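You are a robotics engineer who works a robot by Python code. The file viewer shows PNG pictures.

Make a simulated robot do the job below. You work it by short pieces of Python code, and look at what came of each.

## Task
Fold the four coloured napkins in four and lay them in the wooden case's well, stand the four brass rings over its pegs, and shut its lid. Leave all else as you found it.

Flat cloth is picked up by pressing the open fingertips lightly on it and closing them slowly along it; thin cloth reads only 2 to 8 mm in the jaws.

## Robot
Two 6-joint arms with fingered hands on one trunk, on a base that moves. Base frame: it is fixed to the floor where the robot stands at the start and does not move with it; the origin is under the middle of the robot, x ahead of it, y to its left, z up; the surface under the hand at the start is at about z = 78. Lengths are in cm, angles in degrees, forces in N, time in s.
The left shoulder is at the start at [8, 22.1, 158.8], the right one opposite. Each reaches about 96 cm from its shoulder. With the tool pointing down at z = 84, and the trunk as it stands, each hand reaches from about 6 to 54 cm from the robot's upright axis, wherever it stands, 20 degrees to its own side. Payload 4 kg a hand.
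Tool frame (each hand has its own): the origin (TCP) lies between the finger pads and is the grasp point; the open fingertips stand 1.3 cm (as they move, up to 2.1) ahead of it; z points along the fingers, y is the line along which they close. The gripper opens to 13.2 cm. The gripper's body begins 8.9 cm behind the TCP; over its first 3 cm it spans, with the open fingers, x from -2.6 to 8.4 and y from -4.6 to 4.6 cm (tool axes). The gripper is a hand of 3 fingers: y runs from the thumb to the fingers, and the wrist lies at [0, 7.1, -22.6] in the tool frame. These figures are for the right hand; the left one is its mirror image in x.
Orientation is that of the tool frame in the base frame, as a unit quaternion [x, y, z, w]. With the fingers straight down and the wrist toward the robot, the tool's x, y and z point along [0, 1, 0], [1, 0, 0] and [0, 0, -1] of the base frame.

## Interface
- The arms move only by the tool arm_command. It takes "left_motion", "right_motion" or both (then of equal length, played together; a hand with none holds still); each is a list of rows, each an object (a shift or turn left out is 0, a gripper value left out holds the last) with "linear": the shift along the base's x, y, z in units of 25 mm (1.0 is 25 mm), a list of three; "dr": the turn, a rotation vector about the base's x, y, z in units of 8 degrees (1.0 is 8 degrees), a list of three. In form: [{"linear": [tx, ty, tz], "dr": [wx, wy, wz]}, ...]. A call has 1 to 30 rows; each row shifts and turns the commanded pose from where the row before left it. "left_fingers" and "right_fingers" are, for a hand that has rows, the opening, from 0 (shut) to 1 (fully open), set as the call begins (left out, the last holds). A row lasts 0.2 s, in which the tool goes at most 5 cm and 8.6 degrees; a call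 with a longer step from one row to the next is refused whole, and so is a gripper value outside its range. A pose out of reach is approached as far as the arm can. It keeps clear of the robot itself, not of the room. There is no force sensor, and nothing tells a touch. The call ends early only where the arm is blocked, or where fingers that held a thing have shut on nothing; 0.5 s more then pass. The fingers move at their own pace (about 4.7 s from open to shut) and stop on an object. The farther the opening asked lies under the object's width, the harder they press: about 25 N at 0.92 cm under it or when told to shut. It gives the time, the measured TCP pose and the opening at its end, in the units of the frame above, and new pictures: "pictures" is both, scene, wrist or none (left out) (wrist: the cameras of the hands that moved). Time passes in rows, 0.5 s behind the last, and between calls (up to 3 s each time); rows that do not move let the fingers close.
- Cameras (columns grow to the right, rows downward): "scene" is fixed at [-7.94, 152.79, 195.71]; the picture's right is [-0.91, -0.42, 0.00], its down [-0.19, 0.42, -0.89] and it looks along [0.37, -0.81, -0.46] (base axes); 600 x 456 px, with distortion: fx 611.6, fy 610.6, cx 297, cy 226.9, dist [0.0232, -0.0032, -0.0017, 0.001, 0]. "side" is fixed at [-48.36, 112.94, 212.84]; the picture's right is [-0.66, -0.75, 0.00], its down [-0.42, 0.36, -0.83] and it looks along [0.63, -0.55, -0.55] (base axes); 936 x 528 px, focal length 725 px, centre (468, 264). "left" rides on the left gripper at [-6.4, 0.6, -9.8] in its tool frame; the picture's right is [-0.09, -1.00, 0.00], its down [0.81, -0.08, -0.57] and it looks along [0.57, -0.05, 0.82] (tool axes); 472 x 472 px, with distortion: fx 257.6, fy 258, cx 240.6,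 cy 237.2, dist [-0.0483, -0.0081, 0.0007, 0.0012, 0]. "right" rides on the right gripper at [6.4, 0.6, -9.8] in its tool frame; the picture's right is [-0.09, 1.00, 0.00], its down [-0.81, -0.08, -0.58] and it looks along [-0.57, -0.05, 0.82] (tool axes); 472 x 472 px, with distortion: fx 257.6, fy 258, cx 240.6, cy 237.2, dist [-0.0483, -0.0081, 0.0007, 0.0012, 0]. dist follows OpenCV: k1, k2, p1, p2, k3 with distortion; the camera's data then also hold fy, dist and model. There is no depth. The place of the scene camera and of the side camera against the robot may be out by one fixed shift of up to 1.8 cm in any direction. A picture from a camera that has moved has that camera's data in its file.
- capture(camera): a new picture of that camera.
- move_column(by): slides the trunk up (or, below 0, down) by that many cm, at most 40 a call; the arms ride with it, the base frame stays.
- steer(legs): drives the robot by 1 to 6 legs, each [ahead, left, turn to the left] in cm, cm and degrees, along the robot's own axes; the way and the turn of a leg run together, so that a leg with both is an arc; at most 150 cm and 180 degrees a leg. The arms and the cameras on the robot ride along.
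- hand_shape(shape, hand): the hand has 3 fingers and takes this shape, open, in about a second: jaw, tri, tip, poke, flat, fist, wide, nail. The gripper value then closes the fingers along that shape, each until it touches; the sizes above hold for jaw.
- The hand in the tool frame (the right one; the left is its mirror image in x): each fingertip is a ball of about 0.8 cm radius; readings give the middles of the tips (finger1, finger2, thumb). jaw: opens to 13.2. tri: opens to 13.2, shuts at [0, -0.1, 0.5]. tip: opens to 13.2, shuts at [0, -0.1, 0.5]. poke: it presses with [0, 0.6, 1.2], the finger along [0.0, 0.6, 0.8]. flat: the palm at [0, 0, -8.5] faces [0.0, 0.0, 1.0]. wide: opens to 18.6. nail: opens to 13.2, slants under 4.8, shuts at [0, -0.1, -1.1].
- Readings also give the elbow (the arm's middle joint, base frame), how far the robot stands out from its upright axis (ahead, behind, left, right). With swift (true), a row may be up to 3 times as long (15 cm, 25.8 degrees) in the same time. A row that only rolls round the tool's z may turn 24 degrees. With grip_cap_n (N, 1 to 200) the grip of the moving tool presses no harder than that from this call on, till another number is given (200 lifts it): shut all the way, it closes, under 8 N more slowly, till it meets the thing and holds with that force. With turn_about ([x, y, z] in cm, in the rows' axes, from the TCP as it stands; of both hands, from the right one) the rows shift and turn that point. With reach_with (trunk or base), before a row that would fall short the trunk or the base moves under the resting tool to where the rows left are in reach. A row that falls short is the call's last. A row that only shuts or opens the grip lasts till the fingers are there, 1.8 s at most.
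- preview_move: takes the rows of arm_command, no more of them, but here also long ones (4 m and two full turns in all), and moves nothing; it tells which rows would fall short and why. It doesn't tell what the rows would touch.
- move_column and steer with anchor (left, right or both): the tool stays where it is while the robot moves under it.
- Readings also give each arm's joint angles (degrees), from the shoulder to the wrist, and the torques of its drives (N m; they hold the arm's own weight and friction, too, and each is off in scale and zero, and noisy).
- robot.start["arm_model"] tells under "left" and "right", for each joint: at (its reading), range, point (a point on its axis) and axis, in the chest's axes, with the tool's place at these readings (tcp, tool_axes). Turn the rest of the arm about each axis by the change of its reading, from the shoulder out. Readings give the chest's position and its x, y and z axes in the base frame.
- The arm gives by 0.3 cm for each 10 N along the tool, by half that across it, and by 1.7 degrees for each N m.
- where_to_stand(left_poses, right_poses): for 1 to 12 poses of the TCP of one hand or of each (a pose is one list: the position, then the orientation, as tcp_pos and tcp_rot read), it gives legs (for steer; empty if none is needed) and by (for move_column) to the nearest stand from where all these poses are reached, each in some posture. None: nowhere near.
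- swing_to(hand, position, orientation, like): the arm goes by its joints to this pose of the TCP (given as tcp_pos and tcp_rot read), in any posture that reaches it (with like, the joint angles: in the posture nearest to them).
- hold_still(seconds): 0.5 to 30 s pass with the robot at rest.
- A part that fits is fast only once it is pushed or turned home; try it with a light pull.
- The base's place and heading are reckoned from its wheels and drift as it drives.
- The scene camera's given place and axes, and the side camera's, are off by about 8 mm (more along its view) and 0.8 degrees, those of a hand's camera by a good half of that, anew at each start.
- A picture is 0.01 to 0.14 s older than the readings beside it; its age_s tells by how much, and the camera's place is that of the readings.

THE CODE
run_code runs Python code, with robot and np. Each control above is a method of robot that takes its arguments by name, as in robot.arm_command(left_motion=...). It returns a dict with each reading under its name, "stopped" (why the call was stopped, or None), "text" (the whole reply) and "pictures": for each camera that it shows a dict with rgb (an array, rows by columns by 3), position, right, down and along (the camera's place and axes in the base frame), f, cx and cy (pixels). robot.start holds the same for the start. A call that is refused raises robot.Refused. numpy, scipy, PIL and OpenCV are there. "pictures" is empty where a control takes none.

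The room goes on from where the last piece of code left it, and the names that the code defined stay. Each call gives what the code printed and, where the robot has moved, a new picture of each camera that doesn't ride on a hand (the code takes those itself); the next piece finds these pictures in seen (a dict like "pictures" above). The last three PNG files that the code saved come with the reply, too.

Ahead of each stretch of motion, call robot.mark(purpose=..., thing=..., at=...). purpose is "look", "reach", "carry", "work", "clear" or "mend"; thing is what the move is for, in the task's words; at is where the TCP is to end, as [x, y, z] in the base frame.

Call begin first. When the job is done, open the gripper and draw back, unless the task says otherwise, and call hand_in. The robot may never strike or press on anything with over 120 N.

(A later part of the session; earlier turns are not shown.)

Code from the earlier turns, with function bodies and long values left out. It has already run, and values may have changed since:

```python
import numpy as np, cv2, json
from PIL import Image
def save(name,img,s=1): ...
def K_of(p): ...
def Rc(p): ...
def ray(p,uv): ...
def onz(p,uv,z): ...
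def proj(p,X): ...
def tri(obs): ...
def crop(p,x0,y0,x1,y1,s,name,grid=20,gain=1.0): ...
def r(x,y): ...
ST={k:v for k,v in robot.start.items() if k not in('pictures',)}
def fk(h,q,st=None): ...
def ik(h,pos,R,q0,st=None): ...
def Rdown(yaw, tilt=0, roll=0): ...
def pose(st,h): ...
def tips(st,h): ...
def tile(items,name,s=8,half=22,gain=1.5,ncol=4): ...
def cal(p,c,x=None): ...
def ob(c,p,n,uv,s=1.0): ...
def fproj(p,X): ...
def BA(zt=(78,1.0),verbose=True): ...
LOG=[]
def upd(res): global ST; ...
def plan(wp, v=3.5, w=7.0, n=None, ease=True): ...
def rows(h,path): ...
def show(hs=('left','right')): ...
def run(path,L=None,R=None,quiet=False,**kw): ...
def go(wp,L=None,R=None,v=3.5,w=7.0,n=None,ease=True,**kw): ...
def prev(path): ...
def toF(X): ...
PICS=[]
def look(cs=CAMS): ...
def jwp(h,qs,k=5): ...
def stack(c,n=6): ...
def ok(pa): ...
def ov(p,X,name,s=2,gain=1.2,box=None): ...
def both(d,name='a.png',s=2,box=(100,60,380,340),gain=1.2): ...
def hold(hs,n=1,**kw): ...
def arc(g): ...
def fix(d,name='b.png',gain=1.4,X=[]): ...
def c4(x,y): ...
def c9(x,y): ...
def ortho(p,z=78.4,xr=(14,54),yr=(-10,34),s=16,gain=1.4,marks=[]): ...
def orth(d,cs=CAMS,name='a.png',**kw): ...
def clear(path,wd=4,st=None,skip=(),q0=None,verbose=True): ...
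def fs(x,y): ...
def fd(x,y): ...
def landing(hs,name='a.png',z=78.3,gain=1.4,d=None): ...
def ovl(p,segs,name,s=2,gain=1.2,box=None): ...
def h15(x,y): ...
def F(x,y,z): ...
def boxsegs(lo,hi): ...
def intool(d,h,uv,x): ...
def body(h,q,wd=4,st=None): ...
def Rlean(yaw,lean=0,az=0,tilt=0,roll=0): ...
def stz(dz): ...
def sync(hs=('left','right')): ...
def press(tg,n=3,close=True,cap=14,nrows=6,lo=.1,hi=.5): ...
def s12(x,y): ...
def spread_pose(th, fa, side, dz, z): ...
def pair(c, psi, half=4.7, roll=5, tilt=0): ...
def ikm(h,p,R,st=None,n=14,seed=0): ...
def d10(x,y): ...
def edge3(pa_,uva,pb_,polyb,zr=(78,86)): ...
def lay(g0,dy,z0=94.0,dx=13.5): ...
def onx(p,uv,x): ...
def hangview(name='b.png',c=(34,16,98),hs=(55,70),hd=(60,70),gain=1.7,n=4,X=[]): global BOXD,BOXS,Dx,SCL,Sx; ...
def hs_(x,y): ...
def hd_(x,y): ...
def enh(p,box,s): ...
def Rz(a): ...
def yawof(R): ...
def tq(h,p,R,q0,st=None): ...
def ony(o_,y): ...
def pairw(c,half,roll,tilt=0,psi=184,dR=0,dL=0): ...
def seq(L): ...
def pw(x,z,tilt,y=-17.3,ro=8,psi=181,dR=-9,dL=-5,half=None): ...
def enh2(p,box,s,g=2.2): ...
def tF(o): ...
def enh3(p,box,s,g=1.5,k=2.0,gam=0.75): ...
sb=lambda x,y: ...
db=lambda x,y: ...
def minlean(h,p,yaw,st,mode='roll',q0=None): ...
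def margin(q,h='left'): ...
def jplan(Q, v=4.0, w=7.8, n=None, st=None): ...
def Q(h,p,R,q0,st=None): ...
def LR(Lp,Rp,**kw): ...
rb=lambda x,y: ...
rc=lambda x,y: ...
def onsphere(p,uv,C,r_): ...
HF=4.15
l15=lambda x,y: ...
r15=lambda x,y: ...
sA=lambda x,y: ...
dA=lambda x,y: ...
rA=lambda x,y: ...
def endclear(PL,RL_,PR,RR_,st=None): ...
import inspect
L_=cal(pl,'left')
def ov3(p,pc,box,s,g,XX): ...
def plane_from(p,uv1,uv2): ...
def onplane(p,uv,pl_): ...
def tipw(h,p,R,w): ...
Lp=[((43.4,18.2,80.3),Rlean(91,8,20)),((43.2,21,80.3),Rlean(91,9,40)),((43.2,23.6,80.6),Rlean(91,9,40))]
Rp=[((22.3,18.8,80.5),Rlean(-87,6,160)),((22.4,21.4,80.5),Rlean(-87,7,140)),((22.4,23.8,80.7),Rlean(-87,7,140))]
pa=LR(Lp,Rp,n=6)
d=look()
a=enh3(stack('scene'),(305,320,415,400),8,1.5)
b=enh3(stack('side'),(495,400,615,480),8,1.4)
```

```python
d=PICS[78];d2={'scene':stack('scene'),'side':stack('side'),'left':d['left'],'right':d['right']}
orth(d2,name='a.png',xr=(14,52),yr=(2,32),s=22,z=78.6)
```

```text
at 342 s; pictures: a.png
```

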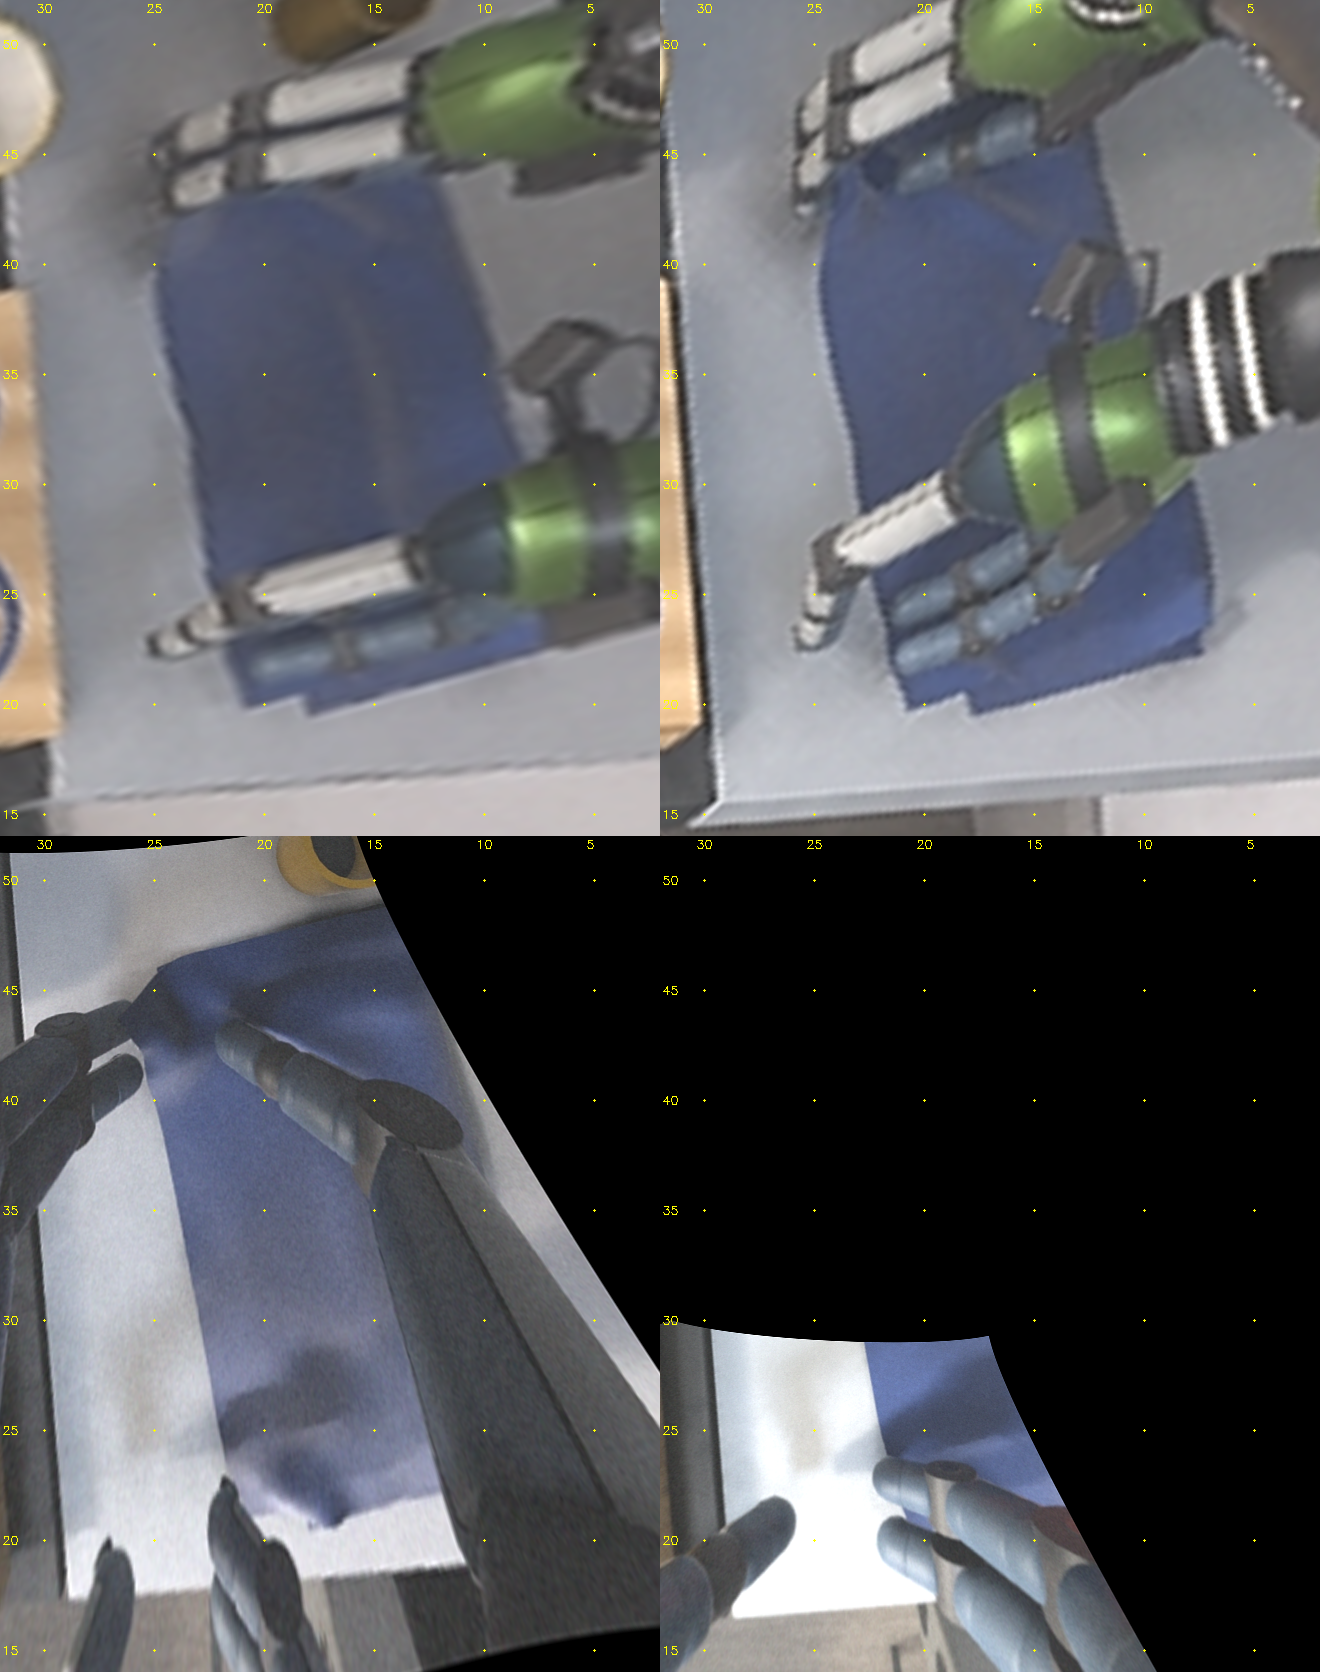

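```python
cB=np.array([34.0,15.8,0]);psiB=193.5
HOV=pairw(cB+[0,0,83.5],4.3,6,2.5,psiB)
CAR=[pairw(cB+[0,0,79.3],4.05,6,2.5,psiB),pairw(cB+[0,0,92],4.1,6,0,190),pairw((33,5,103),HF,7.5,-6,184),pairw(F(32.5,-7,104),HF,8,-6,183,-4,-2),pw(31,102.8,-3),pw(29.5,96.3,3),pw(25.8,94,8),pw(26.9,92.6,8),pw(30.5,90.2,5),pw(33.7,86.8,-3),pw(35.7,83.2,-14)]
for h,q0s in (('left',[[-14,-23,0,88,-17,-26,-146],[-14,-23,0,88,163,26,34]]),('right',[[-55,0,0,62,-44,-40,-98],[-55,0,0,62,136,40,82]])):
    for q0 in q0s:
        q=np.array(q0,float);print(h)
        for P in [HOV]+CAR:
            q,e=ik(h,*P[h],q);print('  ',q.round(0),round(e,2))
```

```text
left
   [  -4.  -24.    0.   91.  -12.  -30. -152.] 0.0
   [  -4.  -20.    0.   80.  -16.  -24. -147.] 0.0
   [  -4.  -29.    0.  109.   -7.  -40. -161.] 0.0
   [ -35.  -31.    0.  127.  -26.  -57. -132.] 0.0
   [ -52.  -20.    0.  122.  -33.  -68. -121.] 0.0
   [ -61.   -7.    0.  109.  -33.  -73. -119.] 0.0
   [ -60.   -6.    0.   99.  -29.  -67. -116.] 0.0
   [ -63.   -7.    0.   96.  -25.  -68. -113.] 0.0
   [ -61.   -6.    0.   93.  -25.  -65. -113.] 0.0
   [ -58.   -3.    0.   86.  -28.  -58. -113.] 0.0
   [ -57.   -2.    0.   77.  -40.  -48. -104.] 0.0
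   [-60.   0.   0.  64. -64. -42. -80.] 0.0
left
   [ -6. -24.   0.  91. 164.  31.  33.] 0.57
   [ -4. -20.   0.  80. 164.  24.  33.] 0.0
   [ -9. -30.   0. 109. 164.  40.  30.] 1.53
   [-35. -31.   0. 127. 154.  57.  48.] 0.0
   [-52. -20.   0. 122. 147.  69.  59.] 0.0
   [-61.  -7.   0. 109. 147.  73.  61.] 0.0
   [-60.  -6.   0.  99. 152.  67.  64.] 0.0
   [-63.  -7.   0.  96. 155.  68.  67.] 0.0
   [-61.  -6.   0.  93. 155.  66.  67.] 0.0
   [-58.  -3.   0.  86. 152.  58.  67.] 0.0
   [-57.  -2.   0.  77. 140.  48.  76.] 0.0
   [-60.   0.   0.  64. 116.  42. 100.] 0.0
right
   [ -54.    4.    0.   66.  -31.  -41. -119.] 0.0
   [ -54.    9.    0.   52.  -38.  -33. -109.] 0.0
   [ -56.   -2.    0.   87.  -30.  -56. -121.] 0.0
   [ -50.  -20.    0.  120.  -30.  -64. -127.] 0.0
   [ -33.  -30.    0.  128.  -22.  -57. -138.] 0.0
   [  -3.  -36.    0.  130.   -2.  -51. -165.] 0.0
   [  -2.  -33.    0.  119.    0.  -48. -167.] 0.0
   [   0.  -35.    0.  117.    3.  -49. -170.] 0.0
   [  -0.  -33.    0.  113.    2.  -48. -170.] 0.0
   [  -1.  -28.    0.  106.    1.  -42. -168.] 0.0
   [  -3.  -26.    0.   97.   -4.  -28. -163.] 0.0
   [  -6.  -24.    0.   85.  -38.   -9. -129.] 0.0
right
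   [-54.   4.   0.  66. 149.  41.  61.] 0.0
   [-54.   9.   0.  52. 142.  33.  71.] 0.0
   [-56.  -2.   0.  87. 150.  56.  59.] 0.0
   [-50. -20.   0. 120. 150.  64.  53.] 0.0
   [-33. -30.   0. 128. 158.  56.  42.] 0.0
   [-14. -36.   0. 130. 164.  51.  30.] 2.36
   [-14. -34.   0. 119. 164.  48.  32.] 2.96
   [-15. -37.   0. 117. 164.  48.  35.] 3.4
   [-15. -34.   0. 113. 164.  47.  34.] 3.45
   [-12. -29.   0. 106. 164.  42.  33.] 3.03
   [ -8. -26.   0.  97. 164.  28.  31.] 1.4
   [ -6. -24.   0.  85. 142.   9.  51.] 0.0
at 342 s; pictures: none, as the robot has not moved
```

```python
HOV=pairw(cB+[0,0,83.0],4.3,6,2.5,psiB)
Lp=[((42.6,25.2,84.5),Rlean(84,7,30)),((40,26,88),Rlean(10,4,0)),((36,26,89),Rlean(-75,4,0)),((33.3,22.5,86.5),Rlean(-145,4,-60)),HOV['left']]
Rp=[((22.4,22,85),Rlean(-80,6,140)),((24.5,9,89),Rlean(5,5,90)),((29,5,89),Rlean(92,6,60)),((34,8.5,86.5),Rlean(170,6,80)),HOV['right']]
pa=LR(Lp,Rp,w=8.0,v=4)
m=clear(pa,wd=4.5);print(m,ok(pa))
for h in pa:
    q=np.array(ST[h+'_joint angles'])
    for i,(p,R) in enumerate(pa[h]):
        q,e=ik(h,p,R,q)
        if i%4==0: print(h,i,p.round(0),q.round(0))
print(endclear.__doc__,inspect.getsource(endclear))
```

```text
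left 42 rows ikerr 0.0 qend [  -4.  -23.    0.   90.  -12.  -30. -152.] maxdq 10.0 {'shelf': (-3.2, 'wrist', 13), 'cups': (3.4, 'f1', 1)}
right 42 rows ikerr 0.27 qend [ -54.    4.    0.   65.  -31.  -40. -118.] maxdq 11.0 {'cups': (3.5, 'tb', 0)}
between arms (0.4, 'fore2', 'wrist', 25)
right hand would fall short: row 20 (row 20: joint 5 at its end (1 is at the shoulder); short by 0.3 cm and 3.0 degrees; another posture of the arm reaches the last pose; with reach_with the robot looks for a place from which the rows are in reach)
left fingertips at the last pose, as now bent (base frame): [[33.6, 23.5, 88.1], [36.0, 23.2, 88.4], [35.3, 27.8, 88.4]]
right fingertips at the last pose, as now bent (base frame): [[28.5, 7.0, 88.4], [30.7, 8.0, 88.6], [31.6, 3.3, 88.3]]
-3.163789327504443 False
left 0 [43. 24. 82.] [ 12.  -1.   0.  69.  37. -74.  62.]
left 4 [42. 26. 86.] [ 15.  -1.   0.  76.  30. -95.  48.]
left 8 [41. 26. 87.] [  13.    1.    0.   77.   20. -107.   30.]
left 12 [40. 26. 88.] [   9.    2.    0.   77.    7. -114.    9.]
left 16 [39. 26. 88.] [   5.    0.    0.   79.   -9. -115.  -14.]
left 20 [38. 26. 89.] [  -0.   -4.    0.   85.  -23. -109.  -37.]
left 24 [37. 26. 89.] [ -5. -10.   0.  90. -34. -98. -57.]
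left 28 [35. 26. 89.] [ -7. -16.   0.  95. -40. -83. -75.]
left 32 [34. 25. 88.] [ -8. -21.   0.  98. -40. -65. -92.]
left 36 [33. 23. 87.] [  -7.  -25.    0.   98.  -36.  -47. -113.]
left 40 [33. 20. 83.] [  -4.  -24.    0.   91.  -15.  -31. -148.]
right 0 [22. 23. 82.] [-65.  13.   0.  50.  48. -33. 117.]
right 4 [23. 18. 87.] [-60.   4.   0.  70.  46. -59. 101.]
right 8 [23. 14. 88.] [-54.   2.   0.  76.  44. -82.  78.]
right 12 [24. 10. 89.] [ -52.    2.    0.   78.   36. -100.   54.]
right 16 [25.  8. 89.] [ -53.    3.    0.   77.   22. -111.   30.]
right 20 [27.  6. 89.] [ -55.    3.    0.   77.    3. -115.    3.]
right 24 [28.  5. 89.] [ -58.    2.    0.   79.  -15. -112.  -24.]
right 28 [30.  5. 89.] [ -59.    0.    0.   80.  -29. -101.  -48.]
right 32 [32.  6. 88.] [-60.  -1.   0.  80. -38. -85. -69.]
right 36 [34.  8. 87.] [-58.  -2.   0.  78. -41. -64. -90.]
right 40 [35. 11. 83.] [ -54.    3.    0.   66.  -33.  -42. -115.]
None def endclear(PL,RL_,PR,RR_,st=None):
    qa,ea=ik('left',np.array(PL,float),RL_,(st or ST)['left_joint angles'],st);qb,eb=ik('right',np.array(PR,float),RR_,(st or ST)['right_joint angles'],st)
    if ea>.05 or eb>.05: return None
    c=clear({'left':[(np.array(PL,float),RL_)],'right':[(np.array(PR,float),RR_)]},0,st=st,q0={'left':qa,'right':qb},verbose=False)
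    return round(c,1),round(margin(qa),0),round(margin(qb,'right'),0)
at 342 s; pictures: scene, side
```

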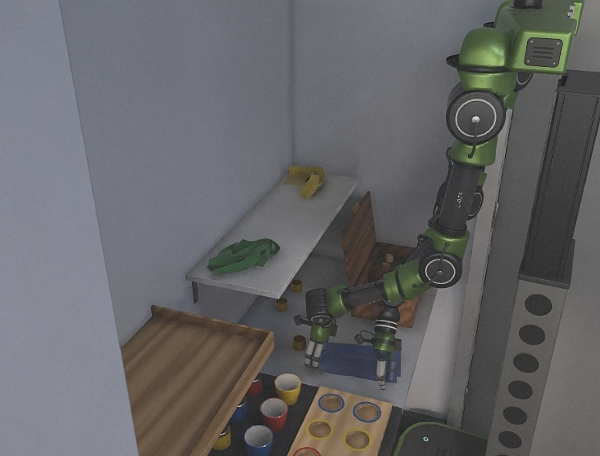

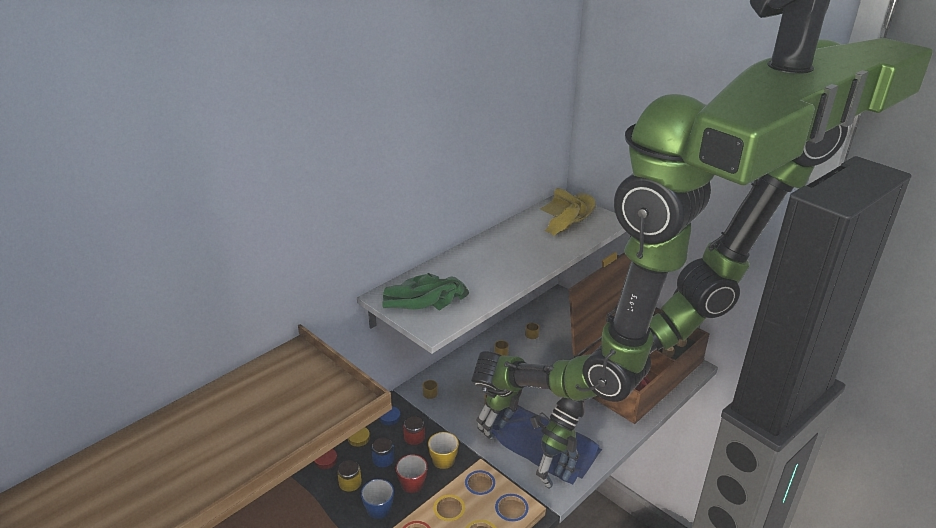

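```python
Lp=[((42.2,25.2,84.5),Rlean(84,10,20)),((37,26,86.5),Rlean(10,18,0)),((35,26,87),Rlean(-75,10,0)),((33.3,22.8,85.5),Rlean(-145,4,-60)),HOV['left']]
Rp=[((22.4,21,85),Rlean(-80,6,120)),((24.5,7,87),Rlean(5,16,60)),((29,3.5,87),Rlean(92,14,55)),((34,7.5,85.5),Rlean(170,7,80)),HOV['right']]
pa=LR(Lp,Rp,w=8.2,v=4)
m=clear(pa,wd=4.5);print(m,ok(pa))
print(clear({h:[HOV[h]] for h in HOV},wd=5,q0={'left':[-4,-23,0,90,-12,-30,-152],'right':[-54,4,0,65,-31,-40,-118]}))
```

```text
left 41 rows ikerr 0.0 qend [  -4.  -23.    0.   90.  -12.  -30. -152.] maxdq 10.0 {'shelf': (3.5, 'wrist', 3), 'cups': (3.3, 'f1', 2)}
right 41 rows ikerr 0.0 qend [ -54.    4.    0.   65.  -31.  -40. -118.] maxdq 12.0 {'cups': (3.7, 'tb', 0), 'wallL': (1.9, 'tb', 25), 'wallN': (3.0, 'tb', 22)}
between arms (2.3, 'flange', 'flange', 40)
1.9135093692858787 True
left 1 rows ikerr 0.0 qend [  -4.  -23.    0.   90.  -12.  -30. -152.] maxdq 0.0 {}
right 1 rows ikerr 0.0 qend [ -54.    4.    0.   65.  -31.  -40. -118.] maxdq 0.0 {}
between arms (2.3, 'flange', 'flange', 0)
2.3
at 342 s; pictures: scene, side
```

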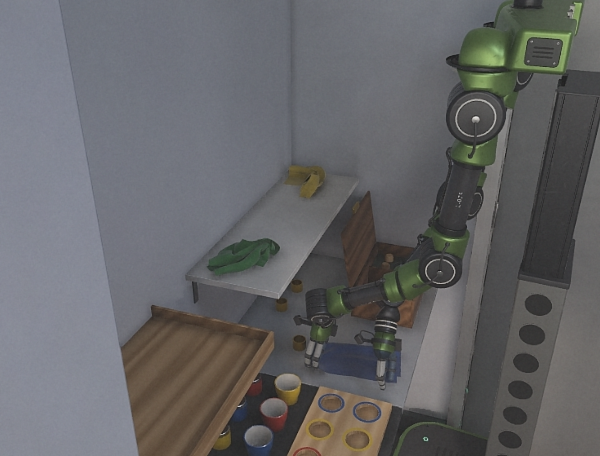

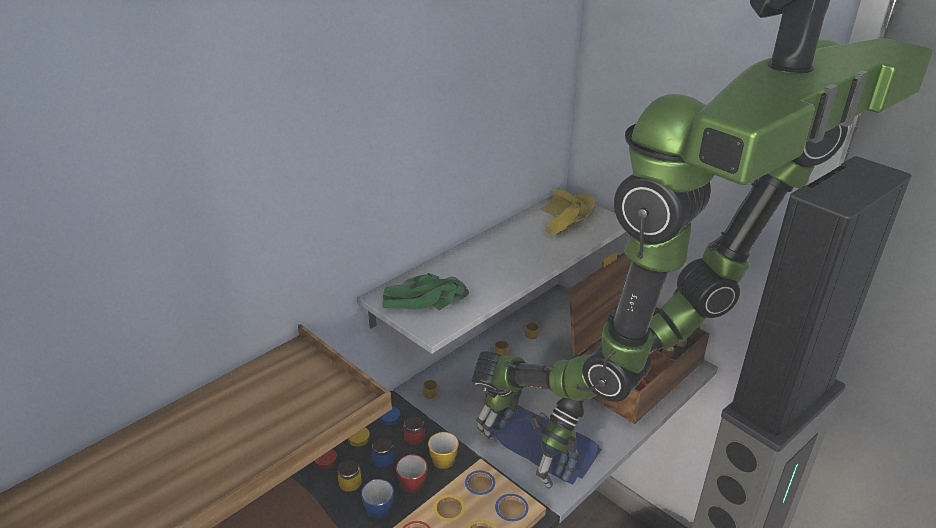

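```python
Rp=[((22.4,21,85),Rlean(-80,6,120)),((24.5,7.5,87),Rlean(5,16,60)),((29,4.6,87),Rlean(92,14,55)),((34,8,85.5),Rlean(170,7,80)),HOV['right']]
pa=LR(Lp,Rp,w=8.2,v=4)
if clear(pa,wd=5)>1 and ok(pa):
    robot.mark(purpose='reach',thing='blue napkin: middle of the strip',at=[34,15.8,83])
    run({h:pa[h][:30] for h in pa},L=5.2,R=5.2,quiet=True)
    dm={'scene':stack('scene'),'side':stack('side')};dm.update({c:robot.capture(camera=c)['pictures'][c] for c in('left','right')})
    orth(dm,name='b.png',xr=(14,54),yr=(2,32),s=20,z=78.6)
    rest={h:pa[h][30:] for h in pa}
    if ok(rest): run(rest)
d=look()
orth(d,name='a.png',xr=(14,54),yr=(2,32),s=20,z=78.6)
```

```text
left 41 rows ikerr 0.0 qend [  -4.  -23.    0.   90.  -12.  -30. -152.] maxdq 10.0 {'cups': (3.1, 'th', 26), 'shelf': (3.5, 'wrist', 3)}
right 41 rows ikerr 0.0 qend [ -54.    4.    0.   65.  -31.  -40. -118.] maxdq 12.0 {'cups': (3.6, 'tb', 0), 'wallL': (2.8, 'tb', 26), 'wallN': (3.8, 'tb', 22)}
between arms (2.3, 'flange', 'flange', 40)
left pos [32.97 19.98 83.04] err [-0.03 -0.    0.04] rot err [-0.32  0.06  0.2 ] w 5.11 q [-3.7, -23.4, 0.0, 90.1, -11.9, -29.7, -151.8] tq [0.36, 0.5, 0.52, 7.54, -0.23, 0.53, 0.26]
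right pos [35.09 11.66 83.14] err [0.09 0.04 0.14] rot err [ 0.22 -0.4  -0.14] w 5.22 q [-54.3, 3.7, 0.0, 65.4, -31.8, -40.2, -117.5] tq [0.94, 6.87, -0.35, 8.15, -0.23, 0.32, 0.07]
t 351.5 stopped None chest [0.14, 0.09, 158.75]
pic set 79
at 351 s; pictures: scene, side, b.png, a.png
```

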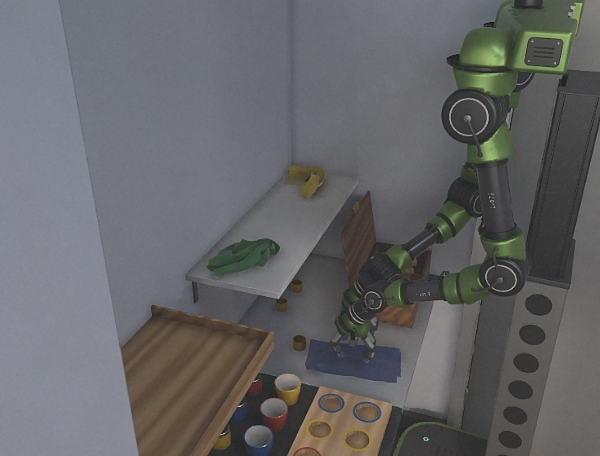

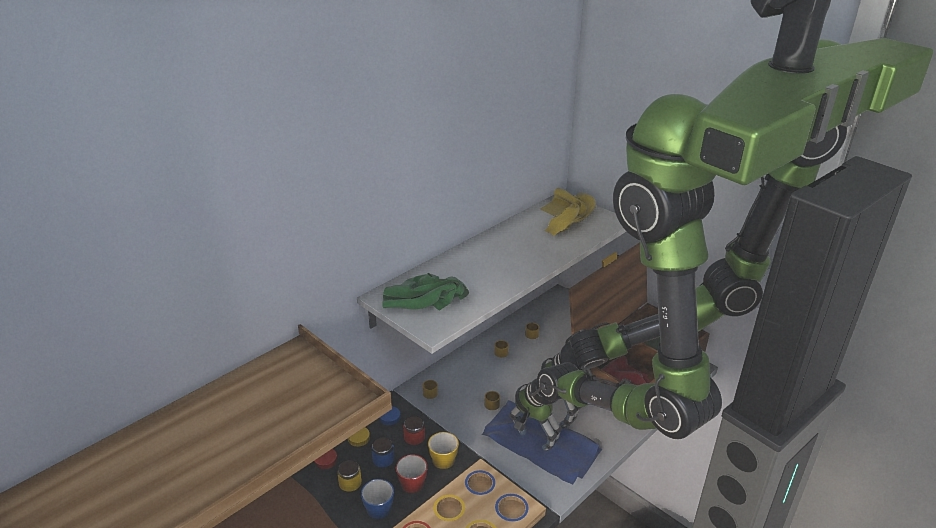

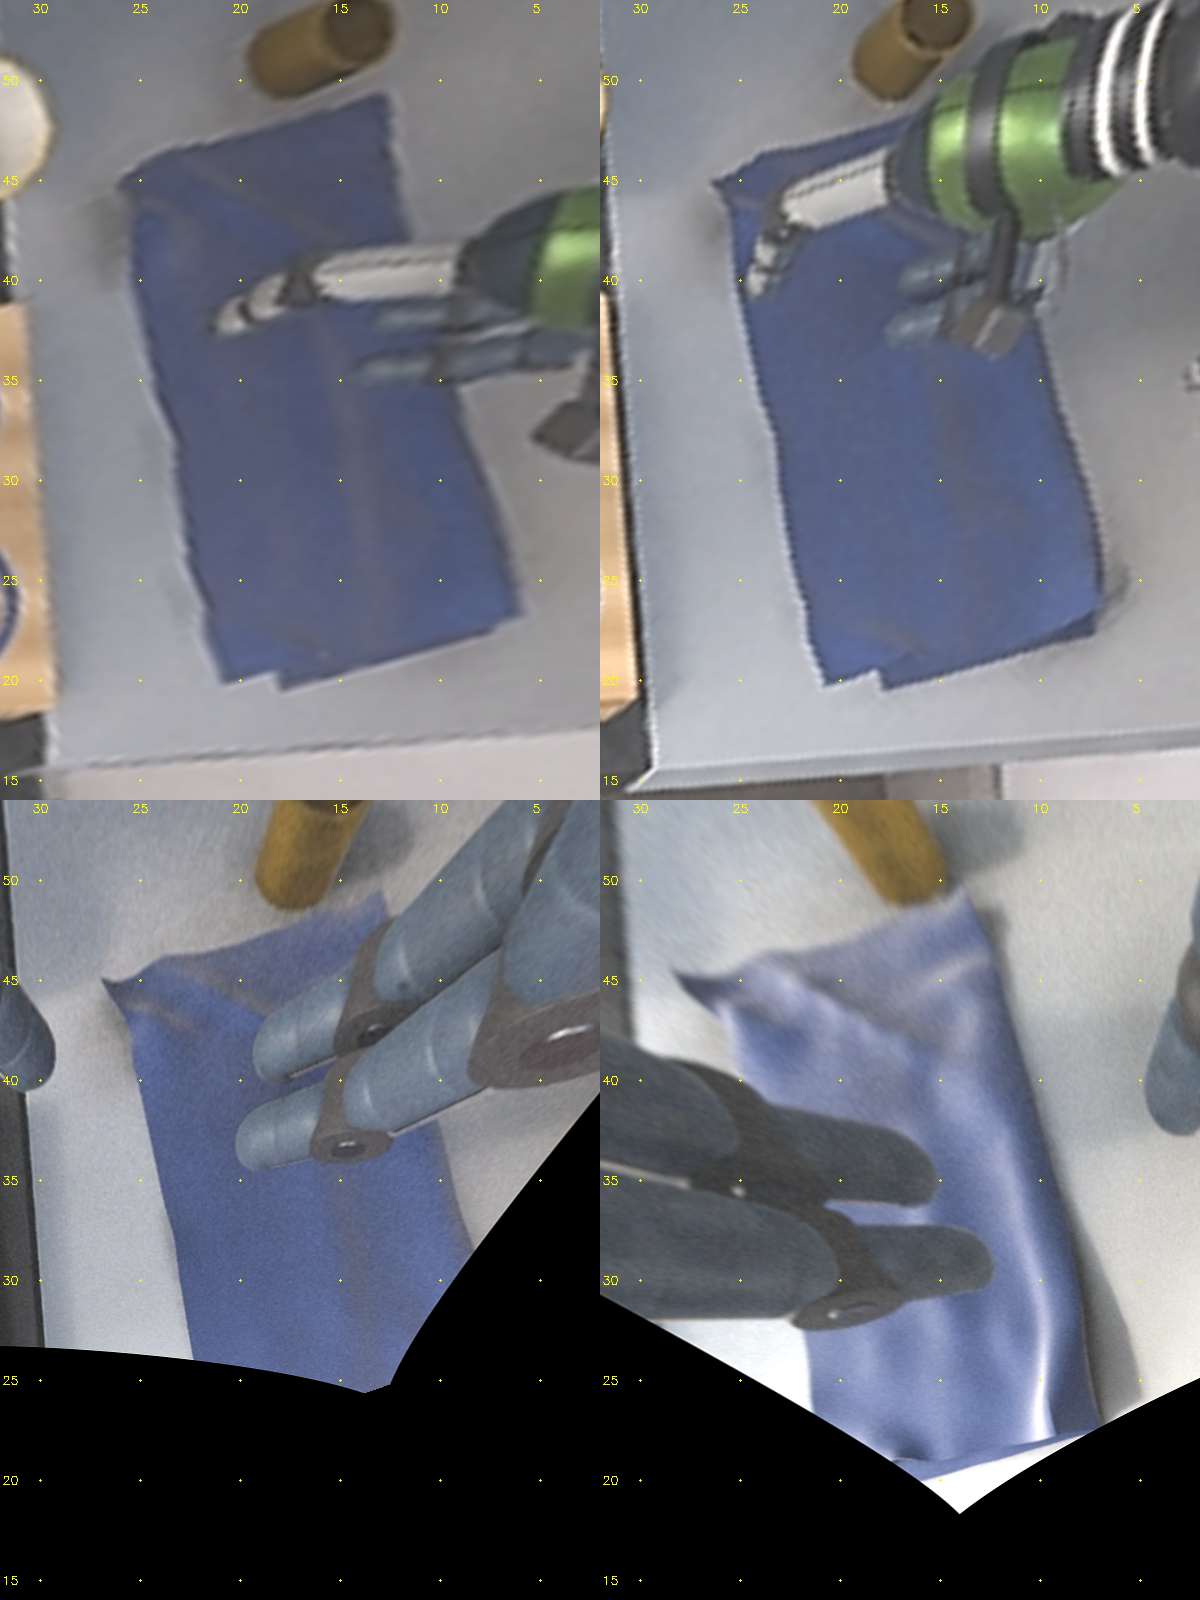

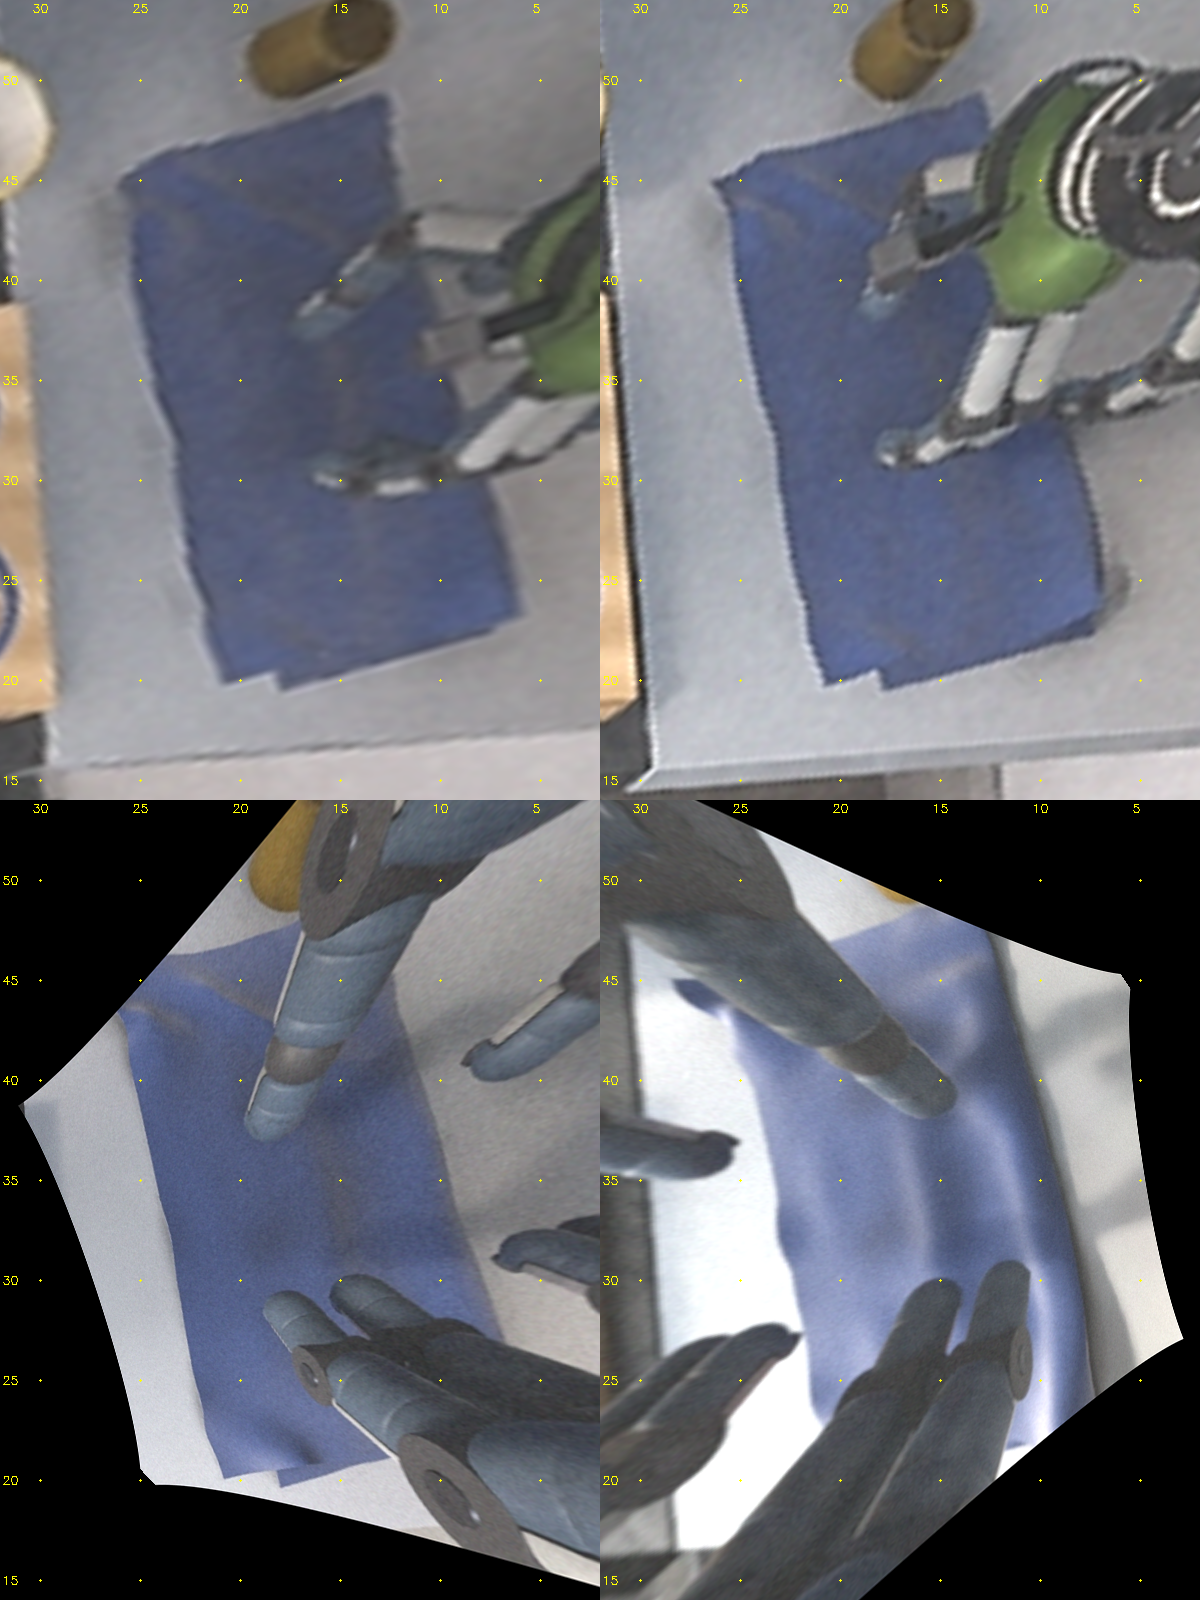

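```python
cB=np.array([33.9,15.4,0]);psiB=194.5
tg=pairw(cB+[0,0,79.15],3.95,6,2.5,psiB)
print(clear({h:[tg[h]] for h in tg},wd=5.2))
for h in tg: print(tipw(h,*tg[h],5.2).tolist())
f0={h:np.array(ST[h+'_fingertips']) for h in tg};tq0={h:np.array(ST[h+'_joint torques']) for h in tg}
robot.mark(purpose='reach',thing='blue napkin: middle of the strip',at=[33.9,15.4,79.2])
press(tg,n=4,close=False,lo=.2,hi=.8)
for h in tg: print(h,(np.array(ST[h+'_fingertips'])-f0[h]).round(2).tolist(),tips(ST,h).tolist(),np.array(ST[h+'_joint torques'])-tq0[h])
d=look()
Image.fromarray(np.hstack([enh3(d['left'],(0,0,472,472),2,1.4),enh3(d['right'],(0,0,472,472),2,1.2)])).save('a.png')
```

```text
left 1 rows ikerr 0.0 qend [  -6.  -20.    0.   80.  -20.  -24. -141.] maxdq 11.0 {}
right 1 rows ikerr 0.0 qend [ -54.    8.    0.   52.  -37.  -32. -111.] maxdq 14.0 {}
between arms (1.6, 'flange', 'flange', 0)
1.6
[[29.9, 17.2, 78.9], [29.3, 19.5, 78.7], [36.2, 20.0, 78.6]]
[[31.8, 9.6, 78.7], [31.2, 11.9, 78.9], [38.2, 12.5, 78.6]]
left pos [32.97 19.25 79.6 ] err [0.06 0.03 0.45] rot err [-0.14 -0.6   0.22] w 5.15 q [-6.4, -20.5, 0.0, 81.2, -20.4, -24.4, -140.6] tq [-0.08, -2.35, 0.41, 3.34, 0.09, -0.31, 0.38]
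right pos [34.97 11.7  79.58] err [0.08 0.12 0.43] rot err [ 0.28 -0.6  -0.17] w 5.26 q [-54.3, 7.5, 0.0, 53.6, -38.0, -33.0, -110.5] tq [0.47, 5.43, -0.54, 5.63, 0.07, 0.01, 0.06]
t 352.8 stopped None chest [-0.03, 0.05, 158.77]
give {'left': 0.4509357457696697, 'right': 0.4215407493258802}
left [[0.0, 0.0, 0.0], [0.0, 0.0, 0.0], [0.0, 0.0, 0.0]] [[29.38197567659472, 19.508958294161182, 78.9340254835677], [29.979848578801032, 17.197169643750126, 79.26806324885483], [36.34120996939571, 20.13288880443262, 79.0985513971956]] [-0.44 -2.85 -0.11 -4.2   0.32 -0.84  0.12]
right [[0.0, 0.0, 0.0], [0.0, 0.0, 0.0], [0.0, 0.0, 0.0]] [[31.912025940747156, 9.77587450503442, 79.03894941774344], [31.390133144365418, 12.094173893822568, 79.30146770859066], [38.35863487018124, 12.557763940801166, 79.07394196137894]] [-0.47 -1.44 -0.19 -2.52  0.3  -0.31 -0.01]
pic set 80
at 353 s; pictures: scene, side, a.png
```

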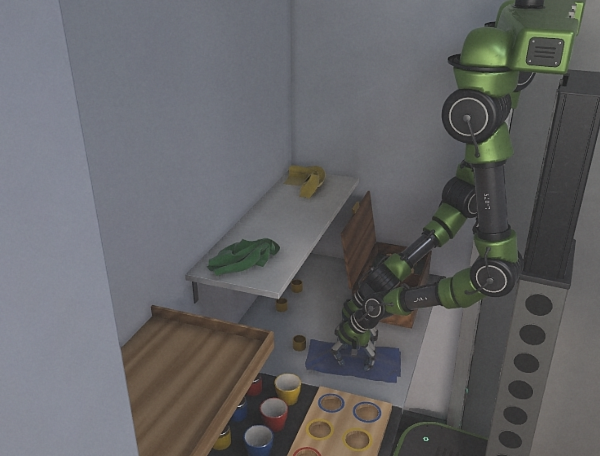

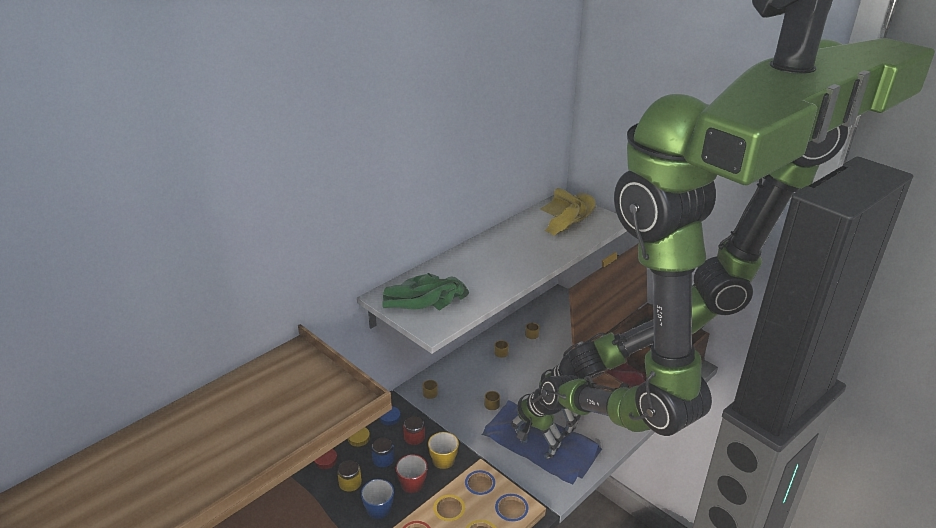

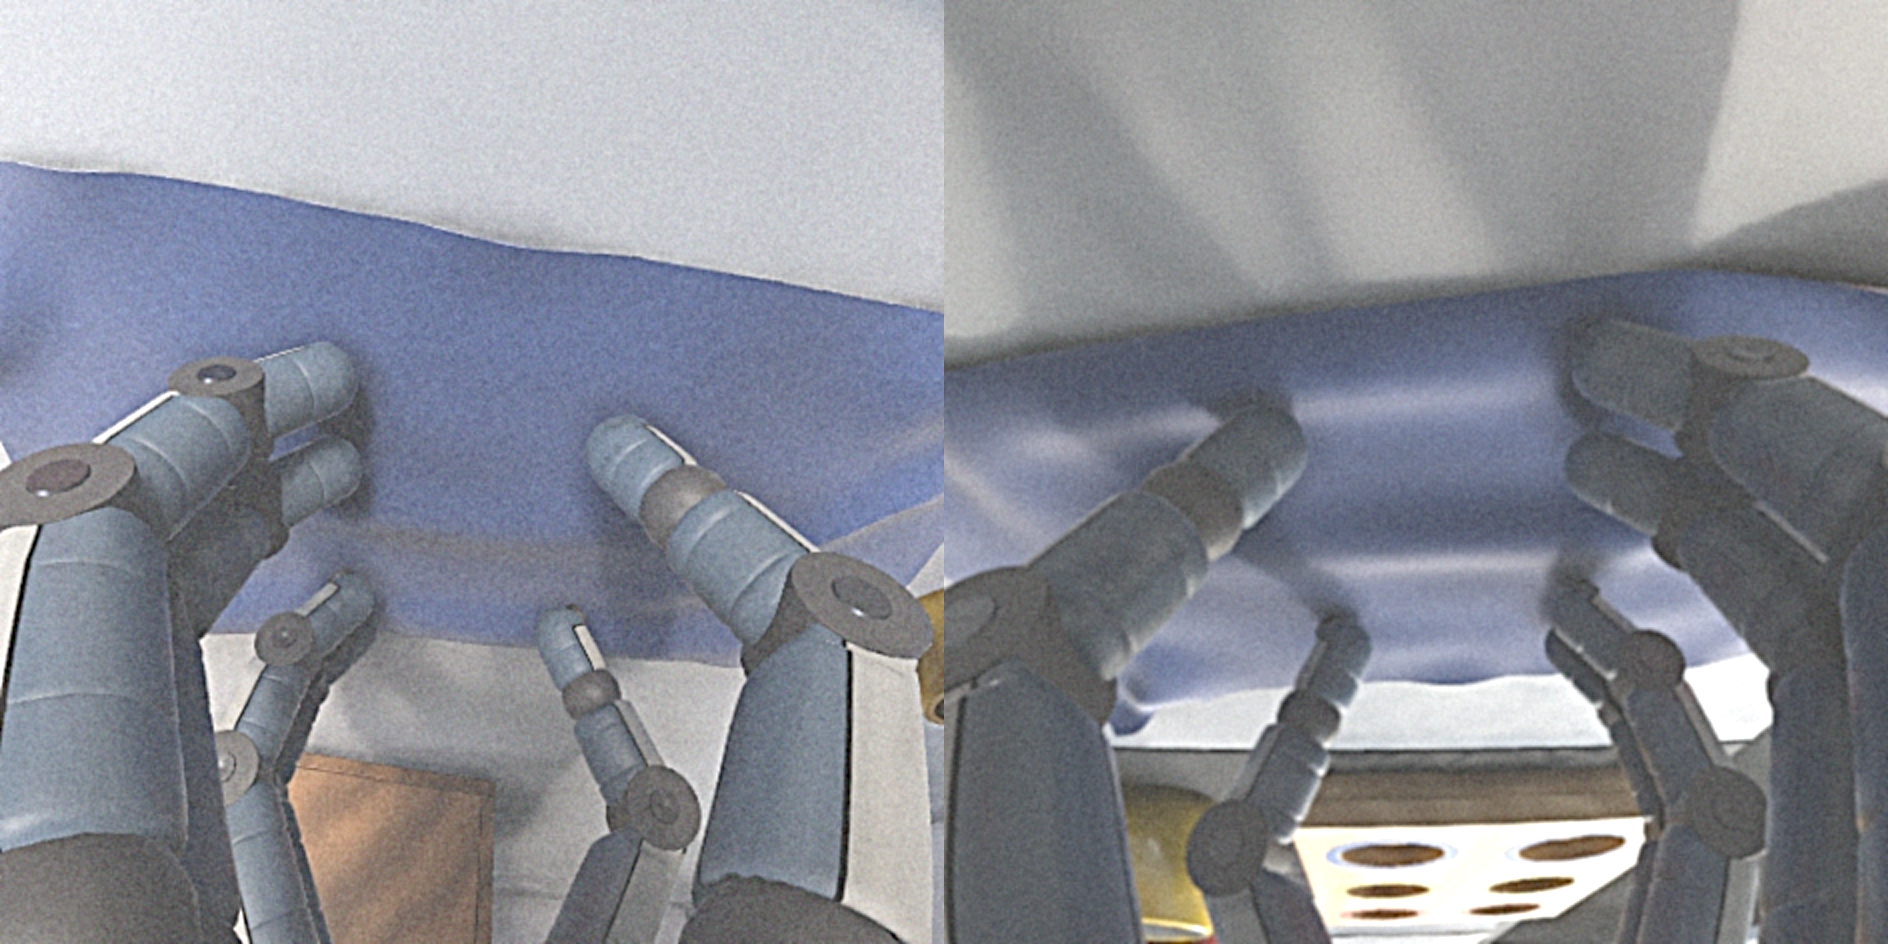

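```python
hold(['left','right'],8,L=0,R=0,grip_cap_n=14)
for h in ('left','right'): print(h,ST[h+'_fingertips'])
d=look()
Image.fromarray(np.hstack([enh3(d['left'],(0,0,472,472),2,1.4),enh3(d['right'],(0,0,472,472),2,1.2)])).save('a.png')
orth(d,name='b.png',xr=(14,54),yr=(2,32),s=20,z=78.6)
```

```text
left pos [32.98 19.13 79.54] err [ 0.07 -0.09  0.39] rot err [-0.36 -0.14  0.19] w 0.0 q [-6.5, -20.3, 0.0, 81.1, -19.7, -24.7, -141.1] tq [0.98, -2.15, 0.8, 3.51, -0.58, -0.28, -0.03]
right pos [34.93 11.81 79.6 ] err [0.04 0.23 0.45] rot err [ 0.32 -0.35 -0.16] w 0.0 q [-54.3, 7.6, 0.0, 53.6, -37.3, -33.1, -111.0] tq [1.89, 5.16, -0.54, 4.62, -0.41, -0.38, -0.29]
t 357.4 stopped None chest [0.01, 0.05, 158.75]
left [[-1.21, 0.54, 0.44], [1.2, 0.44, 0.63], [0.02, -1.0, 0.36]]
right [[1.21, 0.59, 0.51], [-1.2, 0.48, 0.57], [0.03, -0.84, 0.37]]
pic set 81
at 357 s; pictures: scene, side, a.png, b.png
```

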